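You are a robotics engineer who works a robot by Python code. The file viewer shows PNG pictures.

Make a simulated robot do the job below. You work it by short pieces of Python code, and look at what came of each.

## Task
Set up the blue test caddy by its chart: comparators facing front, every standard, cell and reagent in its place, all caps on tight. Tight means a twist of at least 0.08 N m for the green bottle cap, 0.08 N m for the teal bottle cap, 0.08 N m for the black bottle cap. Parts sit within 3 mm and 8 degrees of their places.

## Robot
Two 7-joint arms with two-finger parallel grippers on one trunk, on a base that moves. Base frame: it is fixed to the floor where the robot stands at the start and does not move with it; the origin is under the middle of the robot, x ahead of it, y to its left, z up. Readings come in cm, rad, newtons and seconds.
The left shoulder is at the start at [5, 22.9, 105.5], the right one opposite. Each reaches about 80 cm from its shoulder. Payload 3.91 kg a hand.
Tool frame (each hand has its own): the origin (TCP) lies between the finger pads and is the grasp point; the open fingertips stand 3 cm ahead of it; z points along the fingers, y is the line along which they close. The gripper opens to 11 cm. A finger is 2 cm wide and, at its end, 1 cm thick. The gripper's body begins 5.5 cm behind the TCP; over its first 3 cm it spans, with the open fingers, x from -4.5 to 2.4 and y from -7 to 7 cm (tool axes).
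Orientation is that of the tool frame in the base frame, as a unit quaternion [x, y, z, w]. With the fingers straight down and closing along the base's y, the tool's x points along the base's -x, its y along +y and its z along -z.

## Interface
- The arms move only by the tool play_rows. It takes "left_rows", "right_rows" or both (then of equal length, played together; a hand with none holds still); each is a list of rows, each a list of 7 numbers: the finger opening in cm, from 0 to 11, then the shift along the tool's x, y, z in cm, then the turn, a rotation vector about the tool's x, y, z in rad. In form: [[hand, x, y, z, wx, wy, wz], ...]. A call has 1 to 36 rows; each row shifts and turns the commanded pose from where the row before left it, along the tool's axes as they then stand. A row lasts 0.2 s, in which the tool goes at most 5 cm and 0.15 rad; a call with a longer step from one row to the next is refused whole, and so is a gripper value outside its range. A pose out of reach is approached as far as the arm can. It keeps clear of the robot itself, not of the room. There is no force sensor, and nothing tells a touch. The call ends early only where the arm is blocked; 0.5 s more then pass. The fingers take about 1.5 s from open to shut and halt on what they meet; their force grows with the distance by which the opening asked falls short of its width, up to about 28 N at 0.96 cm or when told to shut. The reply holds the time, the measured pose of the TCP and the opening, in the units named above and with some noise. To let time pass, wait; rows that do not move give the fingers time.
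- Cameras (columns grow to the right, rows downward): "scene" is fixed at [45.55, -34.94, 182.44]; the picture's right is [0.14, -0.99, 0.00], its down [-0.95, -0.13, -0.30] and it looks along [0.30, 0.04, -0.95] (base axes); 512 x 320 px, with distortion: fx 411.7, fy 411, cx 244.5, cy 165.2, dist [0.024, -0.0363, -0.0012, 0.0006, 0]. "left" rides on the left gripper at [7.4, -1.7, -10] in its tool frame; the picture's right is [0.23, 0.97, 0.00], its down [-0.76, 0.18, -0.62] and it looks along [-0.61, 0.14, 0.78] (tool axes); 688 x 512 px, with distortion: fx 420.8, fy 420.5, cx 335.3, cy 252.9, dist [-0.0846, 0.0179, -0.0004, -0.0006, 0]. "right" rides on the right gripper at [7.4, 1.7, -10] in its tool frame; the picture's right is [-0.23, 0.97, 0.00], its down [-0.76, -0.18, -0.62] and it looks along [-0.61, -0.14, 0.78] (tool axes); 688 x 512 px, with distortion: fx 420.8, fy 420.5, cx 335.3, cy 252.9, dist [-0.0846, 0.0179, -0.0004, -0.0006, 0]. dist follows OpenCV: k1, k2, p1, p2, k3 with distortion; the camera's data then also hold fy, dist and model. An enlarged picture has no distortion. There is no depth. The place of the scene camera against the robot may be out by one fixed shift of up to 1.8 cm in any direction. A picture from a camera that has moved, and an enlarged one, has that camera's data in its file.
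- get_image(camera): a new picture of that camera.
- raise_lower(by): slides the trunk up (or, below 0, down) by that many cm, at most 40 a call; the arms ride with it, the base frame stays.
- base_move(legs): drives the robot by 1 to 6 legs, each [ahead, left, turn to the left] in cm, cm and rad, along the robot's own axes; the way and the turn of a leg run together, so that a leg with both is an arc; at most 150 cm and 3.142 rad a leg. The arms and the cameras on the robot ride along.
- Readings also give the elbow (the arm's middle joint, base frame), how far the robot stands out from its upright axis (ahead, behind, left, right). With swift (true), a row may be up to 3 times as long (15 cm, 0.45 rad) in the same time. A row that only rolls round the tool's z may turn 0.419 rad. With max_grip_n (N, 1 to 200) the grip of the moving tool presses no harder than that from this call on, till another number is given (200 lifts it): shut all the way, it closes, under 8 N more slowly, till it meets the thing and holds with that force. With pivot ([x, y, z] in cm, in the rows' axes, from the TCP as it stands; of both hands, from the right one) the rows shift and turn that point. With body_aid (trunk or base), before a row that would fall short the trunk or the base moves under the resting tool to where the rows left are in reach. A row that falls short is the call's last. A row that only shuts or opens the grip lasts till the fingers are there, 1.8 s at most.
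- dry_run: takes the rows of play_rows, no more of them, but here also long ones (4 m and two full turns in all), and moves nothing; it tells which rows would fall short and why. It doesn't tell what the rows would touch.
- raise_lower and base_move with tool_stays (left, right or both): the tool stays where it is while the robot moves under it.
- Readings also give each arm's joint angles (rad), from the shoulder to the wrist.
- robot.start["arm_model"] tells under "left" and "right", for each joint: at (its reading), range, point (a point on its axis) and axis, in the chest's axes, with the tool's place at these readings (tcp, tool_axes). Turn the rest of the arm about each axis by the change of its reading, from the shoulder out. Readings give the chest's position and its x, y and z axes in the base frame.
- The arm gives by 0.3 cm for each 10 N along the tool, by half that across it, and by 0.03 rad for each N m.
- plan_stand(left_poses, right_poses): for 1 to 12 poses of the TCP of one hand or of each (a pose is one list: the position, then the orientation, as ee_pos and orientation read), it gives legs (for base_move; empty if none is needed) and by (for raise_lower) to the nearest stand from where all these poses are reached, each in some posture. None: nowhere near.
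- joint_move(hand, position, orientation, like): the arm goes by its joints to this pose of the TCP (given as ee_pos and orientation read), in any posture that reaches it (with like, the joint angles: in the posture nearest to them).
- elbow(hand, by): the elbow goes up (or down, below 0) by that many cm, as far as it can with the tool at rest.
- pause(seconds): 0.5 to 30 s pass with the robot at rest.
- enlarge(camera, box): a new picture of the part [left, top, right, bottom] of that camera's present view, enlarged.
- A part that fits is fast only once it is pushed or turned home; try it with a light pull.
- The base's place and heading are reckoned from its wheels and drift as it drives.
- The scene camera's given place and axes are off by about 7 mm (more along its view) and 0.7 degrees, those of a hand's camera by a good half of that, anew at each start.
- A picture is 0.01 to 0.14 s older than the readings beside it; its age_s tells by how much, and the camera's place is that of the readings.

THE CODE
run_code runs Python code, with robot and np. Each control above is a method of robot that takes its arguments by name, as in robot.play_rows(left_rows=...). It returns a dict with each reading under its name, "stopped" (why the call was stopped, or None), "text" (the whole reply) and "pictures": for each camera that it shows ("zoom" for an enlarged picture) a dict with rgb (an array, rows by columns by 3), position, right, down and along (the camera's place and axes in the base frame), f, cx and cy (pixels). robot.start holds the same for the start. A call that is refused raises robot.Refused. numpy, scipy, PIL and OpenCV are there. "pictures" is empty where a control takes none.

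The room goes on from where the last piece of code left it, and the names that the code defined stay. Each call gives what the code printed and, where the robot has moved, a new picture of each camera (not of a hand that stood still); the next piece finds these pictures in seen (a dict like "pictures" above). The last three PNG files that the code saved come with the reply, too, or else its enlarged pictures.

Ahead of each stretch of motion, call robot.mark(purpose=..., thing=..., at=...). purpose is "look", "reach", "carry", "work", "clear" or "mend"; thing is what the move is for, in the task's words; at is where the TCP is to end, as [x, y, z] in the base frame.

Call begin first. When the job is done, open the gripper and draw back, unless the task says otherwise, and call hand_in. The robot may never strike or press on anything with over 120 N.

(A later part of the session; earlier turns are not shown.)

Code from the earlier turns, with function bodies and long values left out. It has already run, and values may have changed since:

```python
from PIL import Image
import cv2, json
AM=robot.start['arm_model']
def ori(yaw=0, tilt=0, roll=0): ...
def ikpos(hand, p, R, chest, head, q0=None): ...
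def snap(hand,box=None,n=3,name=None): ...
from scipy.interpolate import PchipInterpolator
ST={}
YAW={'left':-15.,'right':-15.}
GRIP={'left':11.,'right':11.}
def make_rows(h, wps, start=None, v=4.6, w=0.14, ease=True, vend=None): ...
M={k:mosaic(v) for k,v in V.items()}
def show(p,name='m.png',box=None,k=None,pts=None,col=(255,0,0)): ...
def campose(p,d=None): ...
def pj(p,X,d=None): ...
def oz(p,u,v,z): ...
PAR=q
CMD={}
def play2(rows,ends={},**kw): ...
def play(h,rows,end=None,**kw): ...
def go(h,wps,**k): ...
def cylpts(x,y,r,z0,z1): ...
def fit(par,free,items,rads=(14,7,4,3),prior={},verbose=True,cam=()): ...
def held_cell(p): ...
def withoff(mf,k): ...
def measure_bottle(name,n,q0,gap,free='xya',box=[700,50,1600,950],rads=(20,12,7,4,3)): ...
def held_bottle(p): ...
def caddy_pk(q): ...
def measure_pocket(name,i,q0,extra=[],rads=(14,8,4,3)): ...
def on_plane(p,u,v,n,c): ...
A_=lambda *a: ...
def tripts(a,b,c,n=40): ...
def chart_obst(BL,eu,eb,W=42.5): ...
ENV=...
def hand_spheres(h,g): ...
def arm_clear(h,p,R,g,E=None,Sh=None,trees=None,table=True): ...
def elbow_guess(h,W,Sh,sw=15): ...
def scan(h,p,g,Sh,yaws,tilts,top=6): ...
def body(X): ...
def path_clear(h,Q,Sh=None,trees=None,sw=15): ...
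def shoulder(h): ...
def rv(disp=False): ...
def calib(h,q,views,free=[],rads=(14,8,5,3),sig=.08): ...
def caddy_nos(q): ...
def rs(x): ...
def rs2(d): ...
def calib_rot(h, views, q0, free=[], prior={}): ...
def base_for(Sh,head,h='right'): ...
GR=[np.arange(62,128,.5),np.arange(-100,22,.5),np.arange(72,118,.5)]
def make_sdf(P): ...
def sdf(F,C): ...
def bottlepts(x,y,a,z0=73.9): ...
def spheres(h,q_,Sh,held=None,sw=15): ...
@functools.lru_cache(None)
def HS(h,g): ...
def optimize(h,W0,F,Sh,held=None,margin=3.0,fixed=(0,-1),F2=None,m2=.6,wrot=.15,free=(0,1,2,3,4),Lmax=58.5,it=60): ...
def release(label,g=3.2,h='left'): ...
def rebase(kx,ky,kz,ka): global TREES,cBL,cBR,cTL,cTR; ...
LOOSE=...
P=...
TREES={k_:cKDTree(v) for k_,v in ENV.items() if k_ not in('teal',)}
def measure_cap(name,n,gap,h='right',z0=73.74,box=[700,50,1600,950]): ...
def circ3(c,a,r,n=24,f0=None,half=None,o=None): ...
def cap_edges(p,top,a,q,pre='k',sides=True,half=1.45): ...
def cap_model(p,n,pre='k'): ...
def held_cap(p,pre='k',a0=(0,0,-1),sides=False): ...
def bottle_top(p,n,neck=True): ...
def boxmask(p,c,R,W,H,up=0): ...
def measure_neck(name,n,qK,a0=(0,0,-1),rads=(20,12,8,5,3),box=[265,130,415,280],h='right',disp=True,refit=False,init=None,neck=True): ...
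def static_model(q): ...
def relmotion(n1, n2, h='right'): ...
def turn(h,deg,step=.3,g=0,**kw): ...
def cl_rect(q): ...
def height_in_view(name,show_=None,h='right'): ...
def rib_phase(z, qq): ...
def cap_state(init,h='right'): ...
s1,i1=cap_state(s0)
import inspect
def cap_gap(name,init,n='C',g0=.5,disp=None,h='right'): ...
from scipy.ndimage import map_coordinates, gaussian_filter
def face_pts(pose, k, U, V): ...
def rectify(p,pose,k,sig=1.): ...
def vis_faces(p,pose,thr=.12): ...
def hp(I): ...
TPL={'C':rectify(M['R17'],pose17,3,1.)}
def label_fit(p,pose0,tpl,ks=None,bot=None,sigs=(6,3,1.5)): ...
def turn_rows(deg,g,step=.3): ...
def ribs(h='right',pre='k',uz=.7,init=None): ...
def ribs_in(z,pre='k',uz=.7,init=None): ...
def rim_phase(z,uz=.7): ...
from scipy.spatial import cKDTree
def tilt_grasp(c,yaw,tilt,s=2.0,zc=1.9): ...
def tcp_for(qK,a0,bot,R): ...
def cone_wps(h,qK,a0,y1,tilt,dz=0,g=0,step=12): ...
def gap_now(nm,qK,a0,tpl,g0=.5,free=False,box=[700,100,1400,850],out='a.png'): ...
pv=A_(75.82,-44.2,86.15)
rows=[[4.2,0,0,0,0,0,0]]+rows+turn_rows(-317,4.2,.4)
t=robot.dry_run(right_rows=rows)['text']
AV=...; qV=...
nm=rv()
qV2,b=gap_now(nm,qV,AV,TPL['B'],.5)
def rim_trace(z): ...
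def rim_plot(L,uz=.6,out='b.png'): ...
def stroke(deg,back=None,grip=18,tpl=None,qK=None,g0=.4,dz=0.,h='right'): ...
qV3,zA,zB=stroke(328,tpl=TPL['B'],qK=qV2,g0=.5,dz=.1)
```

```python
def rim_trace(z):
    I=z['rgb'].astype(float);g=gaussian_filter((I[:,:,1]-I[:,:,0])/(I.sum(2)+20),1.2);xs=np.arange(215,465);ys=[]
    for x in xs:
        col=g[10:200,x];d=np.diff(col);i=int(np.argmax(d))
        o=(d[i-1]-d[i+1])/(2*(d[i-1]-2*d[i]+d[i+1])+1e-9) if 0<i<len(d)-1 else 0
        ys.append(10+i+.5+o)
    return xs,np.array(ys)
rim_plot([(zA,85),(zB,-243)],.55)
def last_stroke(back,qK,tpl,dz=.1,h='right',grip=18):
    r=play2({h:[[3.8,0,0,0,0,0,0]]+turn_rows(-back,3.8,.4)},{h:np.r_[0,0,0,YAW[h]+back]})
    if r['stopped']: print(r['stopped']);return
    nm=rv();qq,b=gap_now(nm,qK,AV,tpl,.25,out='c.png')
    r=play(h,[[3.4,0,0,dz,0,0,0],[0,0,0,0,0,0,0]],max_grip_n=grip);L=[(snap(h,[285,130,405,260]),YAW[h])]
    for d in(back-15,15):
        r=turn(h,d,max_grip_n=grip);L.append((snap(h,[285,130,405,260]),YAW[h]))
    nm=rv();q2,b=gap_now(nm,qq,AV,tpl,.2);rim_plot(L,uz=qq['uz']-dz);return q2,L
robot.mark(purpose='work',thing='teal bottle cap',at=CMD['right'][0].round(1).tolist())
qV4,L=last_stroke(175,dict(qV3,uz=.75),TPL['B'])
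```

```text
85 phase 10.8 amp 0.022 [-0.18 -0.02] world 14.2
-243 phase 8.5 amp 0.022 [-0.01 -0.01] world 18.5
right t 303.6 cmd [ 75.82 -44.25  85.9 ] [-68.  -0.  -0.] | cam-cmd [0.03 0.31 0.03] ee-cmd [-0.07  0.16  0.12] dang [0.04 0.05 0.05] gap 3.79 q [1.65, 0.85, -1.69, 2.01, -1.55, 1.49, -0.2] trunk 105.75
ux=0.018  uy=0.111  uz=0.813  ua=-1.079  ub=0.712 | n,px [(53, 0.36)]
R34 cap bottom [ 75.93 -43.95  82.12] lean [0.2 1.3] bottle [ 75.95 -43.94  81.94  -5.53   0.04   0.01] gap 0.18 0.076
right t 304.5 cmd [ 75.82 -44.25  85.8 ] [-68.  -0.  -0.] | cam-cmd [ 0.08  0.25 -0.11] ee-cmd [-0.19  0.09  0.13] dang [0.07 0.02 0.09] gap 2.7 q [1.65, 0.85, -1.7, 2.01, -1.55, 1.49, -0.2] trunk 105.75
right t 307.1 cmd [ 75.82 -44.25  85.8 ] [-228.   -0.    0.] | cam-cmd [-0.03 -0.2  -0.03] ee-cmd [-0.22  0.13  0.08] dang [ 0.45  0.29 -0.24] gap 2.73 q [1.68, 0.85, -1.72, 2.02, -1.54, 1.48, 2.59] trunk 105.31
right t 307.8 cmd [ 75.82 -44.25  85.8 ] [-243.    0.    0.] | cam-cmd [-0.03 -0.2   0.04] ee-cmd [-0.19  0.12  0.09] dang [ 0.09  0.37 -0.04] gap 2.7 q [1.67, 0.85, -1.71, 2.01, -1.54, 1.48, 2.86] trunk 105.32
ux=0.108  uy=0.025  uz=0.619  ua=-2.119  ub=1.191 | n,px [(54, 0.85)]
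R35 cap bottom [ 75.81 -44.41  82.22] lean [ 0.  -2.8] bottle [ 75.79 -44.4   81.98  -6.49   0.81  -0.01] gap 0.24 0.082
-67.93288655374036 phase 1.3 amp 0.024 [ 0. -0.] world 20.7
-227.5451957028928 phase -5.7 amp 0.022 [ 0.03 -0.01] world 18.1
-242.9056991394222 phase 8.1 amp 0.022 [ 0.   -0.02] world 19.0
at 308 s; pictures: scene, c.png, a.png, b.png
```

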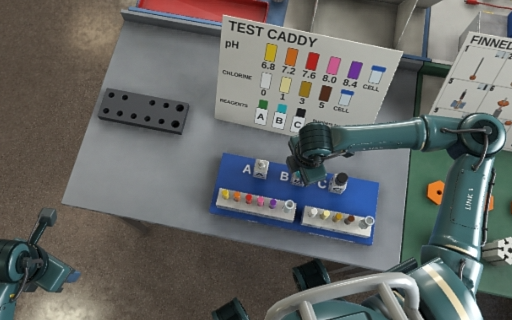

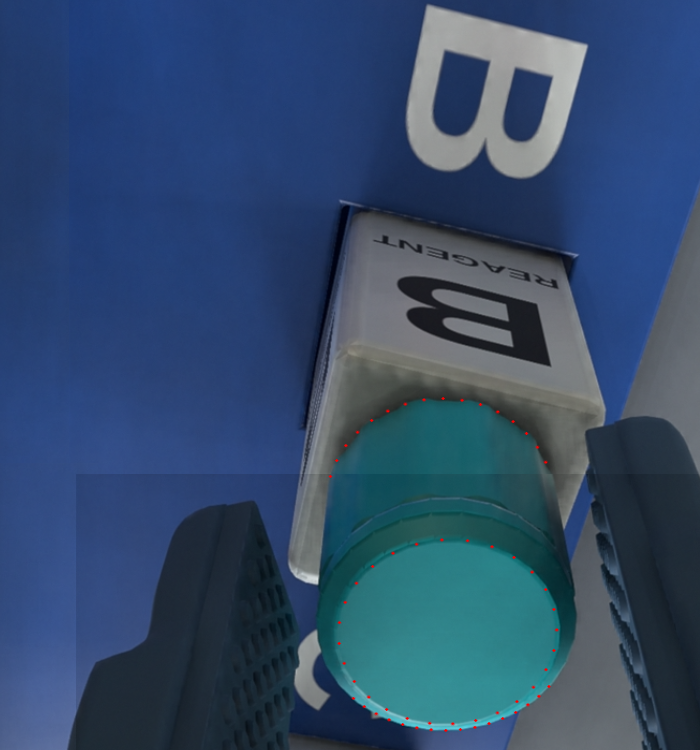

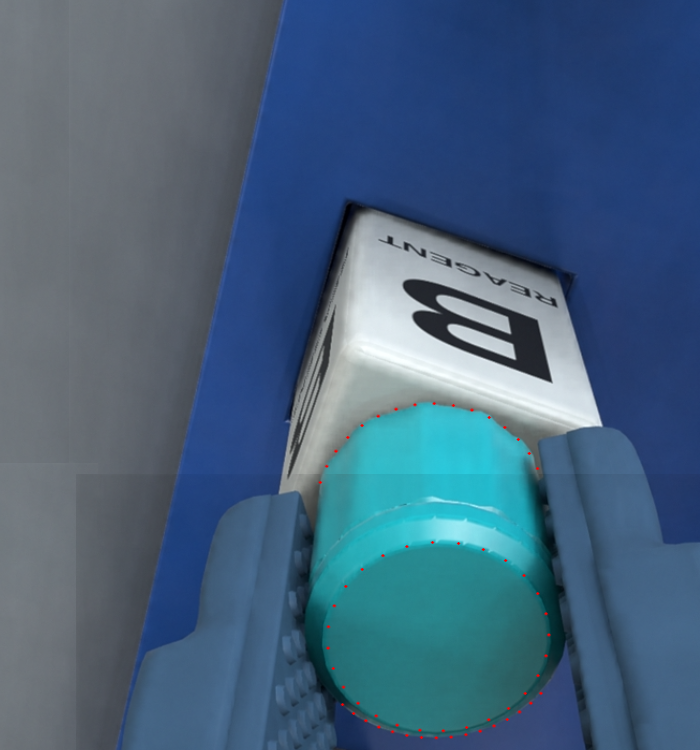

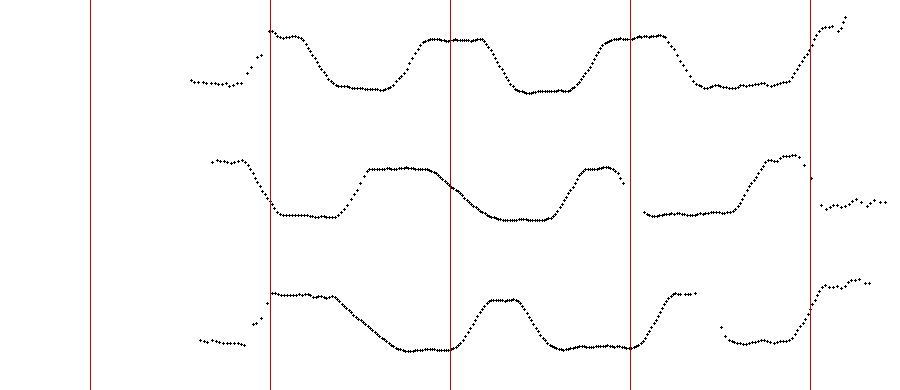

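```python
ENV['green']=cylpts(111.1,-55.75,1.42,73.8,76.8);TREES['green']=cKDTree(ENV['green'])
ENV['AB']=np.vstack([ENV['AB'],cylpts(75.84,-44.17,1.42,82,85.2)]);TREES['AB']=cKDTree(ENV['AB'])
p=M['R25'];o,Rc_=campose(p)
def front(P,p): o,Rc_=campose(p);return P[(P-o)@Rc_[:,2]>3]
show(p,'a.png',[0,400,1500,1150],.8,[(pj(p,front(ENV['chart'][::3],p)),(255,0,0)),(pj(p,front(ENV['rim'],p)),(0,255,0))])
z=snap('scene',[300,0,512,160]);show(z,'b.png',None,2.2,None)
Sh=shoulder('right');print(Sh)
T0={k:TREES[k] for k in ['chart','chart2','chart3','rim']}
for t in [-30,-40,-45,-50,-55,-60,-70,30,40,50,60]:
    row=[]
    for y in (range(-170,-69,10) if t<0 else range(10,111,10)):
        pg_,R=tilt_grasp(A_(111.1,-55.75,73.77),y,t,s=2.0,zc=2.0);E,L=elbow_guess('right',pg_-19*R[:,2],Sh)
        c=arm_clear('right',pg_,R,4.0,E,Sh,T0);k=min(c,key=lambda k:c[k][0]);row.append('%5.1f%s%s'%(c[k][0],k[0]+k[-1],'!' if L>58.5 else ' '))
    print('%4d'%t,' '.join(row))
```

```text
[ 48.94231 -68.17132 105.3195 ]
 -30  -3.4ct   -3.5ct   -2.8ct   -1.3ct    0.2ct    0.6rm    0.4rm!   0.3rm!   0.2rm!  -0.0rm!  -0.1rm!
 -40  -4.8ct   -4.0ct   -3.0ct   -1.0ct    0.9rm    0.7rm    0.5rm!   0.3rm!   0.1rm!  -0.1rm!  -0.3rm!
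 -45  -4.7ct   -4.5ct   -2.9ct   -0.5ct    0.9rm    0.8rm    0.5rm!   0.3rm!   0.1rm!  -0.3rm!  -0.5rm!
 -50  -4.3ct   -4.8ct   -2.5ct    0.1ct    0.9rm    0.8rm    0.5rm!   0.3rm!   0.0rm!  -0.5rm!  -0.6rm!
 -55  -4.2ct   -4.9ct   -2.0ct    0.6ct    0.9rm    0.8c2   -0.0c2!   0.3rm!   0.0rm!  -0.7rm!  -0.6rm!
 -60  -4.1ct   -4.5ct   -1.5ct    0.9ct    0.9rm   -0.1c2   -0.6c2!  -0.4c2!  -0.4c2!  -0.7rm!  -0.8rm!
 -70  -4.5ct   -3.7ct   -0.4ct    0.3te    0.3te   -1.4c2   -1.8c2!  -1.6c2!  -1.5c2!  -1.1c2!  -1.1rm!
  30  -3.4ct   -3.5ct   -2.8ct   -1.3ct    0.2ct    0.6rm    0.4rm!   0.3rm!   0.2rm!  -0.0rm!  -0.1rm!
  40  -4.8ct   -4.0ct   -3.0ct   -1.0ct    0.9rm    0.7rm    0.5rm!   0.3rm!   0.1rm!  -0.1rm!  -0.3rm!
  50  -4.3ct   -4.8ct   -2.5ct    0.1ct    0.9rm    0.8rm    0.5rm!   0.3rm!   0.0rm!  -0.8rm!  -2.1rm!
  60  -4.1ct   -4.5ct   -1.5ct   -1.0te   -1.0te   -1.0te   -1.0te!  -1.0te!  -1.0te!  -1.0te!  -1.2rm!
at 308 s; pictures: a.png, b.png
```

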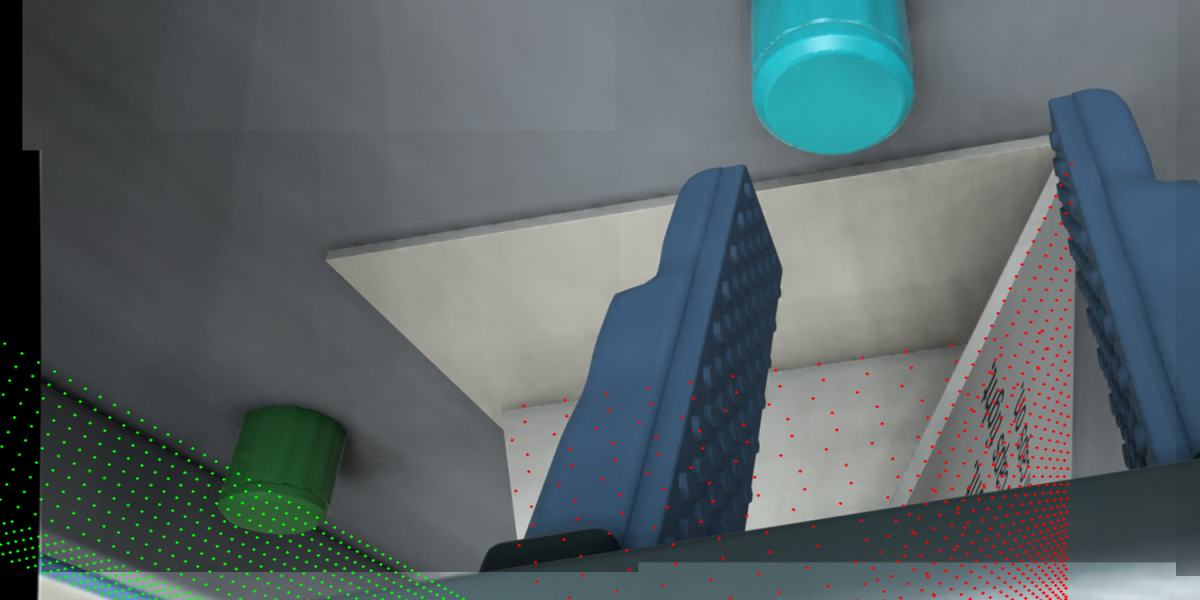

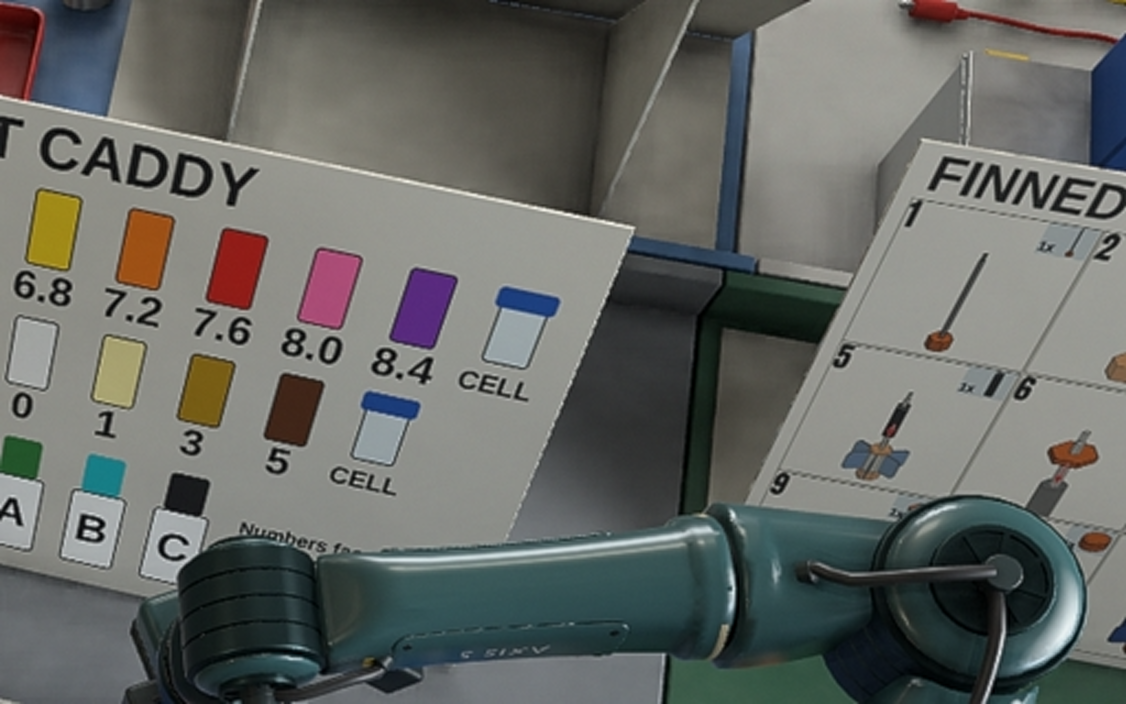

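```python
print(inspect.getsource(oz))
p=M['R25'];g=gaussian_filter(p['rgb'].astype(float).mean(2),1.2)
pts=[]
for X,Y in [(60,386),(120,420),(200,465),(350,540),(385,558)]:
    u=X/.8;v=400+Y/.8;col=g[int(v)-14:int(v)+14,int(u)];v=int(v)-14+col.argmin();pts.append((int(u),v))
P=np.array([oz(p,uv,73.75) for uv in pts]);print(P.round(2))
rm=ENV['rim'];m=(rm[:,2]<74)&(np.abs(rm[:,1]+54)<8);print(rm[m].round(1)[:12])
for uv in [(327/.8,400+258/.8),(502/.8,400+410/.8),(1055/.8,400+140/.8)]: print(oz(p,uv,74.05).round(2))
for y,t in [(-135,-55),(-130,-45),(-130,-50),(-125,-45),(-125,-50),(-120,-40),(-120,-45),(-120,-50),(-115,-40)]:
    pg_,R=tilt_grasp(A_(111.1,-55.75,73.77),y,t,s=2.0,zc=2.0);E,L=elbow_guess('right',pg_-19*R[:,2],Sh)
    print(y,t,round(L,1),arm_clear('right',pg_,R,3.8,E,Sh,T0))
```

```text
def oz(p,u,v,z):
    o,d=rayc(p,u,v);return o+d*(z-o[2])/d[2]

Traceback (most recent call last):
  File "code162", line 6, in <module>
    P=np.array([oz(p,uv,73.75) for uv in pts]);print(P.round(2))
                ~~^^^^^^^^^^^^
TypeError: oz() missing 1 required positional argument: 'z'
at 308 s; pictures: none, as the robot has not moved
```

```python
P=np.array([oz(p,*uv,73.75) for uv in pts]);print(P.round(2))
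rm=ENV['rim'];m=(rm[:,2]<74)&(np.abs(rm[:,1]+54)<8);print(rm[m].round(1)[:6])
for uv in [(327/.8,400+258/.8),(502/.8,400+410/.8),(1055/.8,400+140/.8)]: print(oz(p,*uv,74.05).round(2))
for y,t in [(-135,-55),(-130,-45),(-130,-50),(-125,-45),(-125,-50),(-120,-40),(-120,-45),(-120,-50),(-115,-40)]:
    pg_,R=tilt_grasp(A_(111.1,-55.75,73.77),y,t,s=2.0,zc=2.0);E,L=elbow_guess('right',pg_-19*R[:,2],Sh)
    print(y,t,round(L,1),arm_clear('right',pg_,R,3.8,E,Sh,T0))
```

```text
[[115.41 -59.77  73.75]
 [115.56 -57.7   73.75]
 [115.77 -54.54  73.75]
 [116.32 -46.8   73.75]
 [116.43 -44.58  73.75]]
[[115.6 -46.3  73.8]
 [115.6 -46.8  73.8]
 [115.5 -47.2  73.8]
 [115.5 -47.7  73.8]
 [115.5 -48.2  73.8]
 [115.4 -48.7  73.8]]
[104.3  -62.66  74.05]
[104.68 -54.7   74.05]
[ 87.07 -60.94  74.05]
-135 -55 53.0 {'chart': (1.2, 'body'), 'chart2': (4.1, 'wrist'), 'chart3': (9.7, 'finger'), 'rim': (1.1, 'tip'), 'table': (2.7, 'plug')}
-130 -45 54.6 {'chart': (1.4, 'body'), 'chart2': (4.7, 'wrist'), 'chart3': (9.0, 'body'), 'rim': (1.0, 'tip'), 'table': (4.3, 'plug')}
-130 -50 54.2 {'chart': (1.6, 'body'), 'chart2': (3.8, 'wrist'), 'chart3': (9.1, 'body'), 'rim': (1.0, 'tip'), 'table': (3.5, 'plug')}
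-125 -45 55.6 {'chart': (2.0, 'body'), 'chart2': (3.8, 'wrist'), 'chart3': (8.5, 'body'), 'rim': (0.9, 'tip'), 'table': (4.3, 'plug')}
-125 -50 55.3 {'chart': (2.2, 'body'), 'chart2': (2.7, 'wrist'), 'chart3': (8.6, 'body'), 'rim': (0.9, 'tip'), 'table': (3.5, 'plug')}
-120 -40 57.0 {'chart': (2.3, 'body'), 'chart2': (4.2, 'wrist'), 'chart3': (8.0, 'body'), 'rim': (0.8, 'finger'), 'table': (5.0, 'plug')}
-120 -45 56.7 {'chart': (2.5, 'body'), 'chart2': (3.0, 'wrist'), 'chart3': (8.0, 'body'), 'rim': (0.9, 'finger'), 'table': (4.3, 'plug')}
-120 -50 56.5 {'chart': (2.9, 'body'), 'chart2': (1.8, 'wrist'), 'chart3': (8.0, 'body'), 'rim': (0.9, 'tip'), 'table': (3.5, 'plug')}
-115 -40 58.0 {'chart': (2.8, 'body'), 'chart2': (3.6, 'wrist'), 'chart3': (7.5, 'body'), 'rim': (0.7, 'finger'), 'table': (5.0, 'plug')}
at 308 s; pictures: none, as the robot has not moved
```

```python
ENV['rim']=ENV['rim']+[.6,0,0];TREES['rim']=cKDTree(ENV['rim']);T0['rim']=TREES['rim']
G=A_(111.1,-55.75,73.77)
for y,t in [(-120,-35),(-118,-38),(-120,-40),(-122,-43),(-300,35),(-298,38),(-300,40),(-302,43)]:
    pg_,R=tilt_grasp(G,y,t,s=2.0,zc=2.0);E,L=elbow_guess('right',pg_-19*R[:,2],Sh)
    e,q=ikpos('right',pg_,R,ST['chest position'],.601,np.array([1.5,1.6,-1.8,1.,-1.3,1.,0 if y>-200 else 2.3]))
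    print(y,t,round(L,1),E.round(0),arm_clear('right',pg_,R,3.8,E,Sh,T0),round(e,2),q.round(2))
print([ (g[0],g[-1]) for g in GR]); print(AM['right']['range'])
```

```text
-120 -35 57.5 [ 78. -77. 102.] {'chart': (2.1, 'body'), 'chart2': (5.5, 'wrist'), 'chart3': (8.0, 'body'), 'rim': (1.4, 'finger'), 'table': (5.7, 'plug')} 0.0 [ 1.35  0.96 -1.63  0.83 -1.05  0.82 -0.81]
-118 -38 57.6 [ 78. -78. 101.] {'chart': (2.4, 'body'), 'chart2': (4.4, 'wrist'), 'chart3': (7.8, 'body'), 'rim': (1.3, 'finger'), 'table': (5.3, 'plug')} 0.0 [ 1.31  0.97 -1.6   0.82 -0.98  0.81 -0.91]
-120 -40 57.0 [ 78. -78. 101.] {'chart': (2.3, 'body'), 'chart2': (4.2, 'wrist'), 'chart3': (8.0, 'body'), 'rim': (1.4, 'finger'), 'table': (5.0, 'plug')} 0.0 [ 1.3   1.   -1.59  0.87 -0.98  0.75 -0.88]
-122 -43 56.4 [ 78. -79. 101.] {'chart': (2.2, 'body'), 'chart2': (3.7, 'wrist'), 'chart3': (8.2, 'body'), 'rim': (1.5, 'tip'), 'table': (4.6, 'plug')} 0.0 [ 1.27  1.03 -1.58  0.93 -0.95  0.67 -0.87]
-300 35 57.5 [ 78. -77. 102.] {'chart': (2.1, 'body'), 'chart2': (5.5, 'wrist'), 'chart3': (8.0, 'body'), 'rim': (1.4, 'finger'), 'table': (5.7, 'cam')} 0.0 [ 1.35  0.96 -1.63  0.83 -1.05  0.82  2.33]
-298 38 57.6 [ 78. -78. 101.] {'chart': (2.4, 'body'), 'chart2': (4.4, 'wrist'), 'chart3': (7.8, 'body'), 'rim': (1.3, 'finger'), 'table': (4.9, 'cam')} 0.0 [ 1.31  0.97 -1.6   0.82 -0.98  0.81  2.23]
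-300 40 57.0 [ 78. -78. 101.] {'chart': (2.3, 'body'), 'chart2': (4.2, 'wrist'), 'chart3': (8.0, 'body'), 'rim': (1.4, 'finger'), 'table': (4.4, 'cam')} 0.0 [ 1.3   1.   -1.6   0.87 -0.98  0.75  2.26]
-302 43 56.4 [ 78. -79. 101.] {'chart': (2.2, 'body'), 'chart2': (3.7, 'wrist'), 'chart3': (8.2, 'body'), 'rim': (1.5, 'tip'), 'table': (3.6, 'cam')} 0.0 [ 1.27  1.03 -1.58  0.93 -0.95  0.67  2.27]
[(np.float64(62.0), np.float64(127.5)), (np.float64(-100.0), np.float64(21.5)), (np.float64(72.0), np.float64(117.5))]
[[-1.15192, 2.96706], [-0.40143, 2.56563], [-2.56563, 2.56563], [0.03491, 2.51327], [-2.86234, 2.86234], [-2.00713, 2.00713], [-3.00197, 3.00197]]
at 308 s; pictures: none, as the robot has not moved
```

```python
F=make_sdf(np.vstack([ENV[k] for k in ['chart','chart2','chart3','cells','AB','Cb']]))
F2=make_sdf(np.vstack([ENV[k] for k in ['rim','green']]))
YG,TG=-299,36
pgG,RG=tilt_grasp(G,YG,TG,s=2.0,zc=2.1);print(pgG)
pre=pgG-RG[:,2]*3.5+A_(-.6,-.3,.6)
p0=CMD['right'][0]
W0=[np.r_[p0+[0,0,4],-243,0,0,4],np.r_[82,-55,91,-250,8,0,4],np.r_[90,-66,87,-270,22,0,4],np.r_[99,-67,83.5,-288,33,0,4],np.r_[104.5,-63.5,82,-296,36,0,4],np.r_[pre,YG,TG,0,4],np.r_[pgG,YG,TG,0,4]]
W=optimize('right',W0,F,Sh,margin=3.2,F2=F2,m2=.6,fixed=(0,-1));print(W.round(1))
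wps=[(w[:3],tuple(w[3:5]),4.) for w in W]
rows,end,Q=make_rows('right',wps,start=CMD['right']);Q[:,6]=4;print(len(rows),path_clear('right',Q[2:],Sh,TREES))
print(robot.dry_run(right_rows=rows)['text'])
q=np.array(ST['right_joint angles'])
for q_ in Q:
    e,q=ikpos('right',q_[:3],ori(*q_[3:6]),ST['chest position'],.601,q);E,L=elbow_guess('right',q_[:3]-19*ori(*q_[3:6])[:,2],Sh)
    c=arm_clear('right',q_[:3],ori(*q_[3:6]),4,E,Sh,TREES);print(q_[:5].round(1),q.round(2),{k:v for k,v in c.items() if v[0]<4})
```

```text
[110.53007211 -56.77817713  77.48803399]
[[  75.8  -44.2   89.8 -243.     0.     0.     4. ]
 [  80.3  -53.2   91.  -257.8    1.8    0.     4. ]
 [  84.9  -61.    89.7 -271.2    5.7    0.     4. ]
 [  90.7  -66.2   86.8 -281.5   13.     0.     4. ]
 [  97.9  -67.2   83.3 -288.9   23.1    0.     4. ]
 [ 104.7  -63.9   80.2 -300.5   29.3    0.     4. ]
 [ 110.5  -56.8   77.5 -299.    36.     0.     4. ]]
14 {'chart': (2.2, 'body', 11), 'chart2': (1.9, 'cam', 9), 'chart3': (7.9, 'body', 11), 'rim': (1.2, 'finger', 11), 'cells': (7.9, 'tip', 0), 'green': (0.5, 'tip', 11), 'AB': (2.8, 'tip', 0), 'Cb': (2.9, 'tip', 1), 'table': (5.5, 'cam', 11)}
every row is in reach
[  75.8  -44.2   85.8 -243.     0. ] [ 1.67  0.85 -1.71  2.02 -1.54  1.48  2.86] {'AB': (0.5, 'finger')}
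[  75.8  -44.2   88.  -243.     0. ] [ 1.71  0.85 -1.69  2.01 -1.49  1.53  2.85] {'AB': (0.6, 'tip')}
[  76.9  -46.5   90.6 -246.7    0.4] [ 1.76  0.94 -1.66  2.03 -1.44  1.58  2.86] {'AB': (2.8, 'tip')}
[  78.9  -50.5   90.9 -253.4    1.1] [ 1.78  1.08 -1.66  2.05 -1.44  1.59  2.85] {'Cb': (3.0, 'tip')}
[  81.   -54.5   91.  -260.     2.2] [ 1.78  1.22 -1.66  2.05 -1.44  1.6   2.83] {'Cb': (3.2, 'tip')}
[  83.2  -58.4   90.3 -266.6    3.9] [ 1.78  1.35 -1.67  2.03 -1.46  1.58  2.8 ] {}
[  85.7  -61.9   89.3 -272.9    6.5] [ 1.76  1.45 -1.68  1.97 -1.47  1.53  2.75] {}
[  88.6  -65.    87.9 -278.3   10.2] [ 1.74  1.53 -1.7   1.88 -1.47  1.44  2.67] {'chart': (3.1, 'tip')}
[  92.3  -66.6   86.  -283.3   15.2] [ 1.7   1.53 -1.73  1.74 -1.43  1.31  2.59] {'chart': (3.6, 'tip')}
[  96.3  -67.2   84.1 -287.    21. ] [ 1.64  1.49 -1.76  1.58 -1.35  1.15  2.5 ] {'chart': (3.2, 'plug')}
[ 100.1  -66.8   82.2 -292.9   25.2] [ 1.59  1.42 -1.78  1.43 -1.27  1.02  2.48] {'chart': (3.4, 'body'), 'chart2': (2.2, 'body')}
[ 103.5  -64.7   80.7 -299.6   28.2] [ 1.53  1.32 -1.78  1.3  -1.24  0.9   2.55] {'chart': (2.6, 'body'), 'chart2': (3.0, 'body')}
[ 106.8  -62.    79.2 -300.4   31.5] [ 1.46  1.18 -1.75  1.13 -1.14  0.83  2.46] {'chart': (3.6, 'body'), 'chart2': (1.9, 'cam')}
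[ 109.4  -58.7   78.  -299.8   34.6] [ 1.39  1.04 -1.71  0.93 -1.03  0.81  2.35] {'chart': (2.8, 'wrist'), 'chart2': (3.8, 'wrist'), 'rim': (2.2, 'finger'), 'green': (1.0, 'tip')}
[ 110.5  -56.8   77.5 -299.    36. ] [ 1.36  0.96 -1.68  0.82 -0.98  0.81  2.28] {'chart': (2.2, 'body'), 'rim': (1.2, 'finger'), 'green': (0.5, 'tip')}
at 308 s; pictures: scene
```

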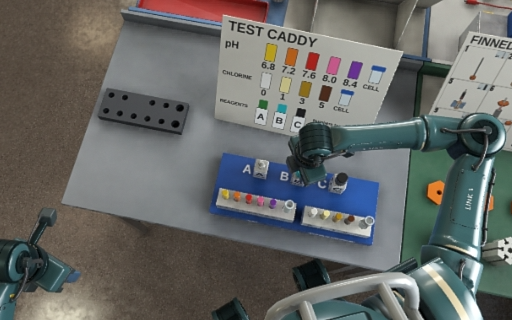

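```python
def edge_of(P,side):
    # edge line of a chart plate: extreme y at each height
    out=[]
    for z0 in np.arange(74,100.1,2):
        m=np.abs(P[:,2]-z0)<.3;Q=P[m];out.append(Q[np.argmax(side*Q[:,1])])
    return np.array(out)
e1=edge_of(ENV['chart'],-1);e2=edge_of(ENV['chart2'],1);print(e1[[0,-1]],e2[[0,-1]])
for n,p in M.items():
    if p.get('hand')!='right': continue
    o,Rc_=campose(p);d=(e2-o)@Rc_[:,2];uv=pj(p,e2);H,W_=p['rgb'].shape[:2]
    ok=(d>3)&(uv[:,0]>0)&(uv[:,0]<W_)&(uv[:,1]>0)&(uv[:,1]<H*.9)
    if ok.sum(): print(n,ok.sum(),o.round(1))
z=snap('scene',[370,10,512,160]);show(z,'a.png',None,2.2,[(pj(z,e1),(255,0,0)),(pj(z,e2),(255,0,0))])
```

```text
[[ 86.85077551 -60.72171059  74.09438202]
 [101.89325006 -62.3289016  100.        ]] [[ 94.74717548 -75.93627283  73.8       ]
 [109.8432869  -76.87582658  99.70561798]]
R1 3 [ 51.4 -63.2 119.3]
R2 7 [ 54.2 -77.6 119.4]
R3 3 [ 88.3 -62.7  97.7]
R4 1 [ 88.3 -62.7  91. ]
R9 7 [ 92.6 -77.9  98.3]
R21 1 [ 76.8 -46.3  96.1]
at 308 s; pictures: a.png
```

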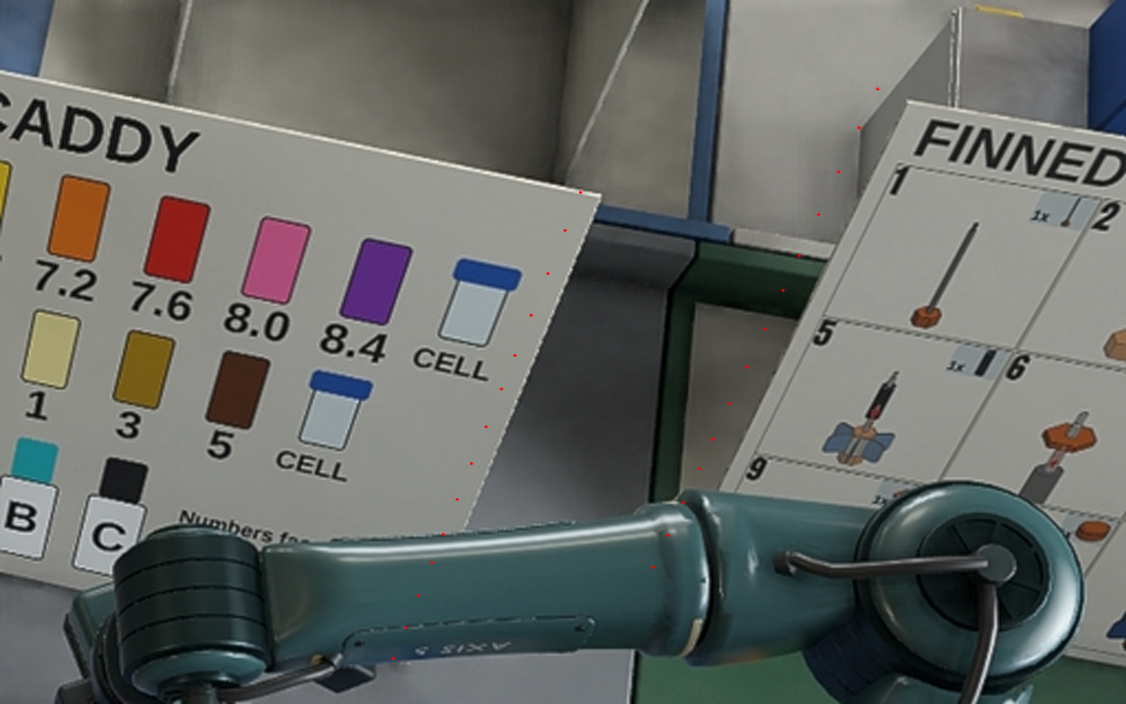

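```python
zc=snap('scene',[270,130,412,270])
qs,_=fit(dict(PAR),['kx','ky','ka'],[(zc,caddy_nos)],rads=(20,12,8,5,3));print(PAR['kx'],PAR['ky'],PAR['ka'])
ims=[]
for n in ['R3','R9','R21']:
    p=M[n];show(p,'t.png',None,.4,[(pj(p,front(np.vstack([e1,e2]),p)),(255,0,0))]);ims.append(np.array(Image.open('t.png')))
w=min(i.shape[1] for i in ims);Image.fromarray(np.vstack([i[:,:w] for i in ims])).save('a.png')
```

```text
kx=72.252  ky=-44.366  ka=-94.407 | n,px [(178, 0.62)]
70.90658296364555 -43.851729476514365 -93.63937733863068
at 308 s; pictures: t.png, a.png
```

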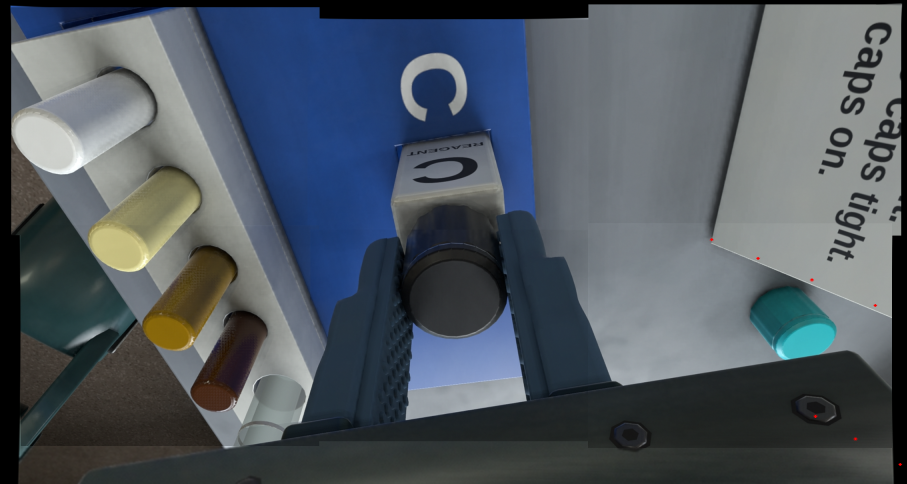

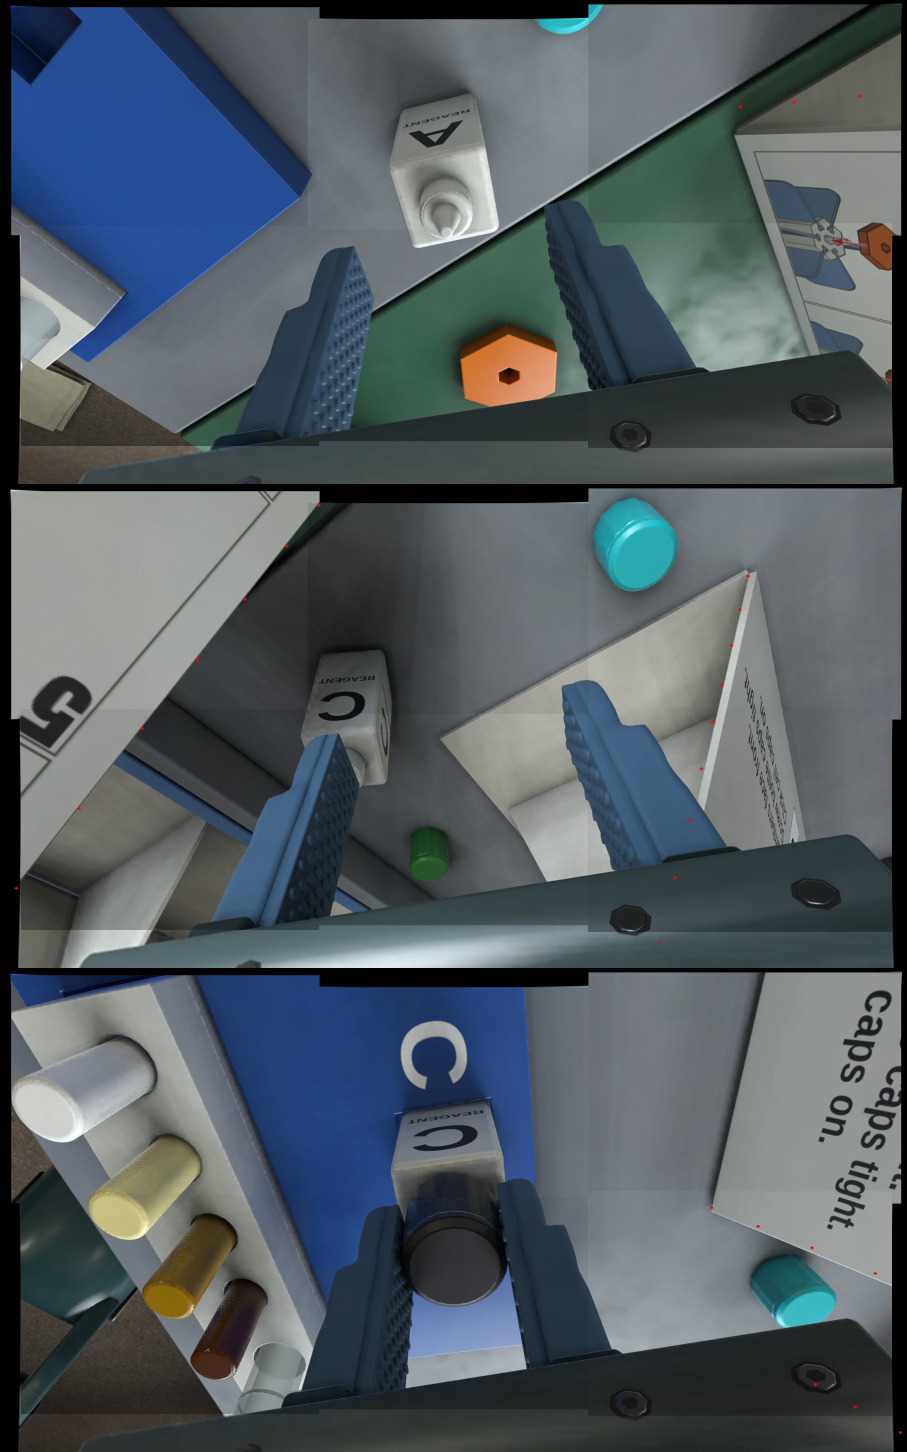

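```python
def resample(W,n):
    W=np.array(W,float);s=np.r_[0,np.cumsum(np.linalg.norm(np.diff(W[:,:3],axis=0),axis=1))];return PchipInterpolator(s,W)(np.linspace(0,s[-1],n))
def report(W,g=4,verbose=True,start=None):
    wps=[(w[:3],tuple(w[3:6]),g) for w in W];Qd=resample(W,60);best={}
    for q_ in Qd:
        R=ori(*q_[3:6]);E,L=elbow_guess('right',q_[:3]-19*R[:,2],Sh)
        for k,v in arm_clear('right',q_[:3],R,g,E,Sh,TREES).items():
            if k not in best or v[0]<best[k][0]: best[k]=v+(q_[:3].round(0).tolist(),)
    print({k:v for k,v in best.items() if v[0]<5});return wps
Wa=optimize('right',resample(W,10),F,Sh,margin=3.6,F2=F2,m2=.6,fixed=(0,-1),it=80);print(Wa.round(1));report(Wa)
pgT,RT=tilt_grasp(G,-119,-37,s=2.0,zc=2.1)
W0=[np.r_[p0+[0,0,4],-243,0,0,4],np.r_[82,-55,91,-200,0,0,4],np.r_[92,-68,87,-150,-20,0,4],np.r_[101,-68,83.5,-125,-33,0,4],np.r_[106,-63,81,-119,-36,0,4],np.r_[pgT,-119,-37,0,4]]
Wb=optimize('right',resample(W0,10),F,Sh,margin=3.6,F2=F2,m2=.6,fixed=(0,-1),it=80);print(Wb.round(1));report(Wb);
```

```text
[[  75.8  -44.2   89.8 -243.     0.     0.     4. ]
 [  79.   -50.5   92.9 -252.3    0.2    0.     4. ]
 [  81.8  -55.9   92.5 -261.6    2.3    0.     4. ]
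 [  84.7  -60.7   90.7 -269.8    5.6    0.     4. ]
 [  88.   -64.9   88.2 -275.4    9.1    0.     4. ]
 [  92.2  -67.5   85.5 -278.3   12.4    0.     4. ]
 [  97.   -68.2   82.8 -281.5   13.2    0.     4. ]
 [ 101.9  -66.8   80.7 -291.5   15.9    0.     4. ]
 [ 106.3  -63.5   79.4 -308.5   30.7    0.     4. ]
 [ 110.5  -56.8   77.5 -299.    36.     0.     4. ]]
{'chart': (2.2, 'body', [111.0, -57.0, 77.0]), 'chart2': (2.7, 'cam', [105.0, -64.0, 80.0]), 'rim': (1.2, 'finger', [111.0, -57.0, 77.0]), 'green': (0.3, 'tip', [110.0, -58.0, 78.0]), 'AB': (1.8, 'tip', [76.0, -44.0, 90.0]), 'Cb': (4.7, 'tip', [79.0, -51.0, 93.0])}
[[  75.8  -44.2   89.8 -243.     0.     0.     4. ]
 [  79.5  -50.8   92.8 -222.8   -2.4    0.     4. ]
 [  82.5  -56.4   92.6 -202.1   -4.3    0.     4. ]
 [  85.2  -61.2   91.1 -182.7   -9.2    0.     4. ]
 [  88.3  -65.4   89.3 -165.5  -16.9    0.     4. ]
 [  92.1  -68.2   87.1 -150.6  -24.7    0.     4. ]
 [  97.4  -68.3   84.7 -137.5  -29.9    0.     4. ]
 [ 104.1  -65.5   81.6 -116.   -22.4    0.     4. ]
 [ 108.3  -61.4   79.2 -112.9  -25.8    0.     4. ]
 [ 110.5  -56.8   77.5 -119.   -37.     0.     4. ]]
{'chart': (2.2, 'body', [111.0, -57.0, 77.0]), 'chart2': (1.8, 'body', [100.0, -68.0, 83.0]), 'rim': (1.3, 'finger', [111.0, -57.0, 77.0]), 'green': (0.5, 'tip', [110.0, -58.0, 78.0]), 'AB': (1.8, 'tip', [76.0, -44.0, 90.0]), 'Cb': (4.7, 'tip', [78.0, -49.0, 92.0])}
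at 308 s; pictures: none, as the robot has not moved
```

```python
Wa[8,3]=-305;Wa[1,2]=92.;Wa[2,2]=91.8;report(Wa)
robot.mark(purpose='clear',thing='teal bottle cap',at=(CMD['right'][0]+[0,0,3.8]).round(1).tolist())
r=play('right',[[3.9,0,0,0,0,0,0]])
nmB=rv()
wps=[(w[:3],tuple(w[3:5]),4.2,4.2 if i<5 else 3.) for i,w in enumerate(Wa[:9])]
robot.mark(purpose='reach',thing='green bottle cap',at=pgG.round(1).tolist())
r=go('right',wps);print(r['stopped'],r['right_elbow'])
nm=rv(True)
cg=measure_cap(nm,'green',4.2,z0=73.72,box=[600,50,1600,950])
qq,b=gap_now(nmB,qV4,AV,TPL['B'],.2)
```

```text
{'chart': (2.2, 'body', [111.0, -57.0, 77.0]), 'chart2': (1.9, 'cam', [107.0, -63.0, 79.0]), 'rim': (1.2, 'finger', [111.0, -57.0, 77.0]), 'green': (0.4, 'tip', [110.0, -58.0, 78.0]), 'AB': (1.8, 'tip', [76.0, -44.0, 90.0]), 'Cb': (3.9, 'tip', [79.0, -51.0, 92.0])}
right t 308.4 cmd [ 75.82 -44.25  85.8 ] [-243.    0.    0.] | cam-cmd [-0.07  0.01 -0.12] ee-cmd [-0.2   0.04  0.05] dang [ 0.12 -0.12  0.08] gap 3.83 q [1.68, 0.84, -1.71, 2.01, -1.53, 1.49, 2.86] trunk 105.32
right t 312.3 cmd [106.3  -63.46  79.35] [-305.     30.69    0.  ] | cam-cmd [-0.25  0.08 -0.04] ee-cmd [-0.14  0.15  0.02] dang [-0.07 -0.11  0.02] gap 4.17 q [1.45, 1.23, -1.73, 1.2, -1.24, 0.83, 2.61] trunk 105.33
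None [75.08, -85.06, 103.57]
greenx=111.179  greeny=-55.420 | n,px [(59, 0.78)]
greenx=111.001  greeny=-55.640  greenz=73.852  rk=1.409 | n,px [(61, 0.43)]
ux=-0.207  uy=-0.068  uz=0.895  ua=-1.221  ub=0.939 | n,px [(43, 0.52)]
R36 cap bottom [ 75.72 -43.95  81.79] lean [-0.3 -1.4] bottle [ 75.76 -44.04  81.81  -6.22  -0.03  -0.09] gap -0.02 0.081
at 312 s; pictures: scene, right, R37.png, b.png, a.png
```

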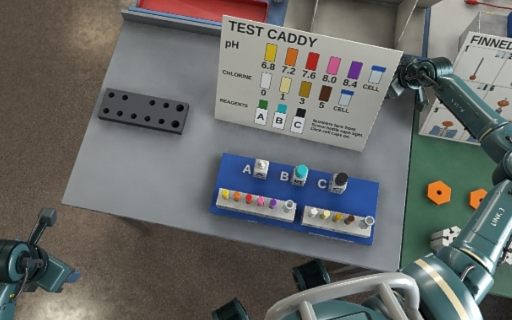

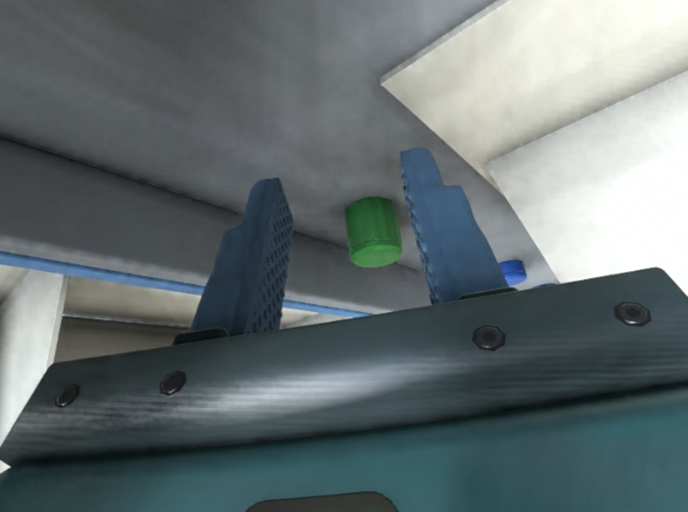

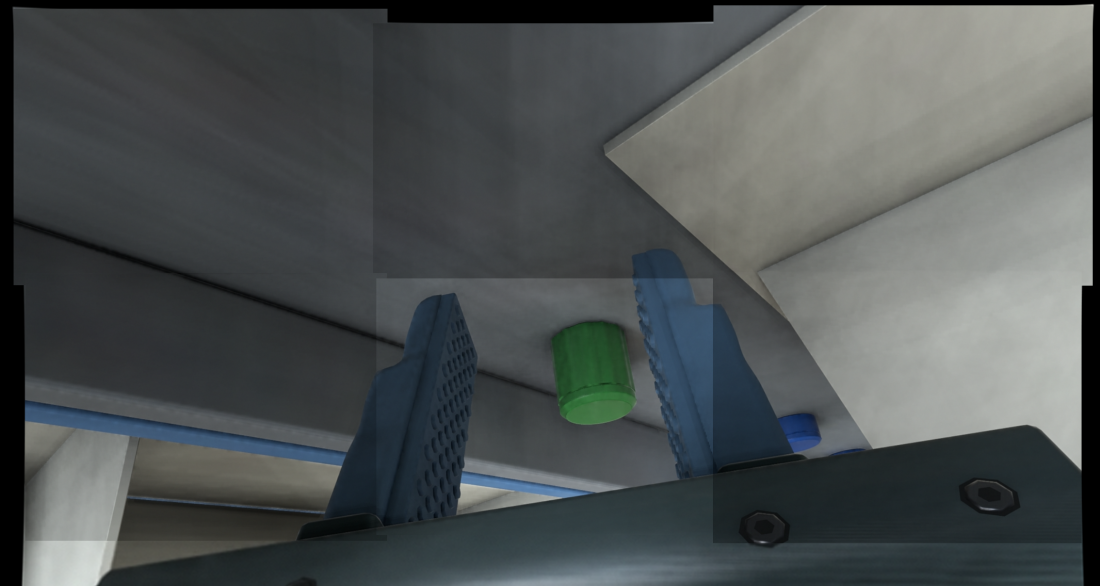

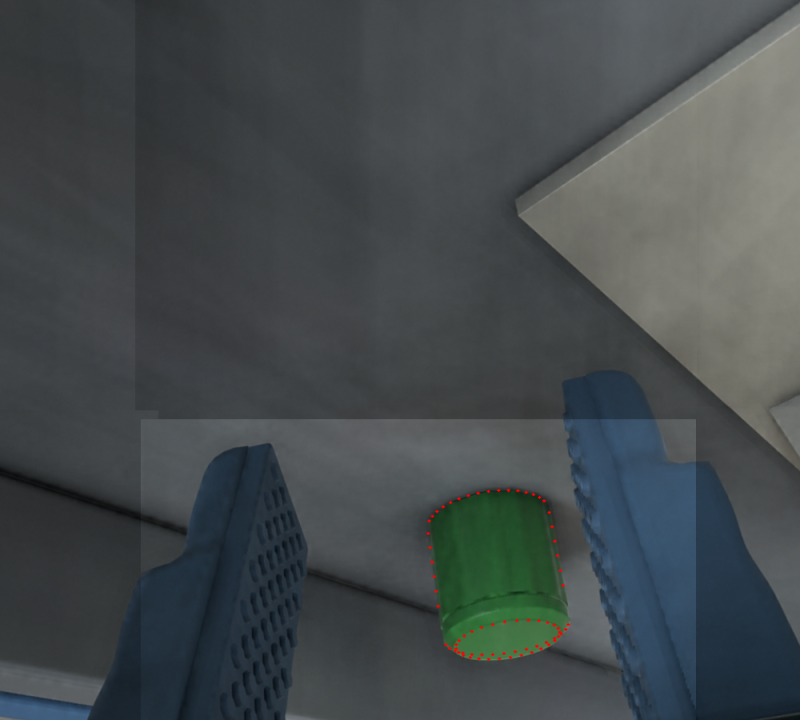

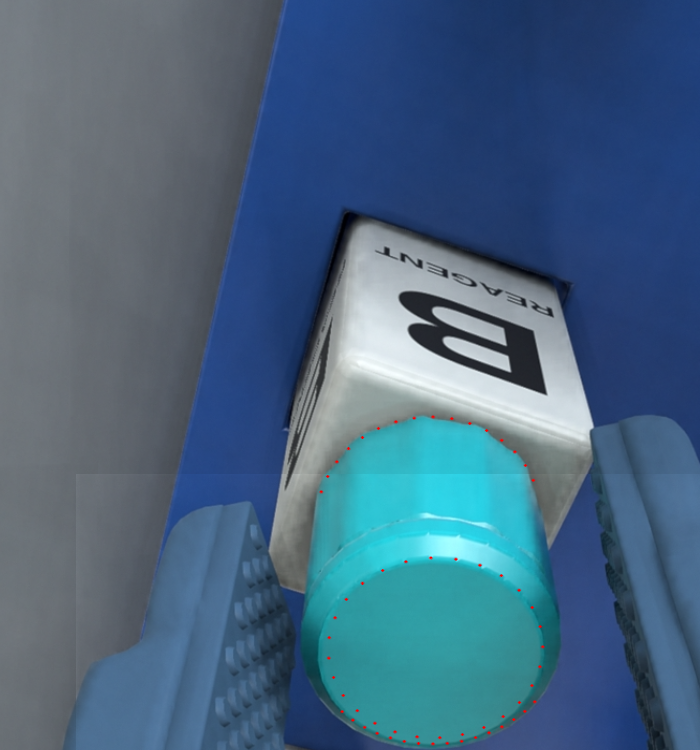

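```python
G=A_(111.08,-55.56,73.78);LOOSE['green']=G;ENV['green']=cylpts(G[0],G[1],1.42,73.8,76.8);TREES['green']=cKDTree(ENV['green'])
pgG,RG=tilt_grasp(G,YG,TG,s=2.0,zc=2.1);pgG=pgG+[.15,-.05,.05]
hd=A_(RG[0,2],RG[1,2],0);hd/=np.linalg.norm(hd)
Wg=[np.r_[CMD['right'][0],-305,30.69,0,4],np.r_[pgG-hd*3.4+[0,0,.8],-301,34,0,4],np.r_[pgG,YG,TG,0,4]]
report(Wg,4.2)
r=go('right',[(Wg[1][:3],(-301,34),4.3,2.5),(pgG,(YG,TG),4.2,1.5)])
aG=A_(-np.sin(np.radians(TG)),0,-np.cos(np.radians(TG)));u0=A_(0,0,2.)+aG*.9
BOXG=[265,110,415,280]
z=snap('right',BOXG);hc=held_cap(z,a0=aG,sides=True)
qG,_=fit(dict(s1,ux=u0[0],uy=0,uz=u0[2],ua=0,ub=0),['ux','uy','uz','ua','ub'],[(z,hc)],rads=(24,16,10,6,3),prior=dict(ua=(0,.3),ub=(0,.3)))
print(u0);show(z,'a.png',None,1.2,pj(z,hc(qG)[0]))
```

```text
{'chart': (2.2, 'body', [111.0, -57.0, 78.0]), 'chart2': (1.9, 'cam', [106.0, -63.0, 79.0]), 'rim': (1.0, 'finger', [111.0, -57.0, 78.0]), 'green': (0.4, 'tip', [110.0, -57.0, 78.0])}
right t 314.1 cmd [110.66 -56.64  77.55] [-299.   36.    0.] | cam-cmd [-0.24  0.01 -0.2 ] ee-cmd [-0.09 -0.   -0.1 ] dang [0.   0.15 0.02] gap 4.25 q [1.33, 0.95, -1.61, 0.81, -1.03, 0.83, 2.3] trunk 105.33
ux=-0.595  uy=0.067  uz=1.065  ua=-0.586  ub=0.118 | n,px [(61, 1.22)]
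[-0.52900673  0.          1.27188471]
at 314 s; pictures: scene, right, a.png
```

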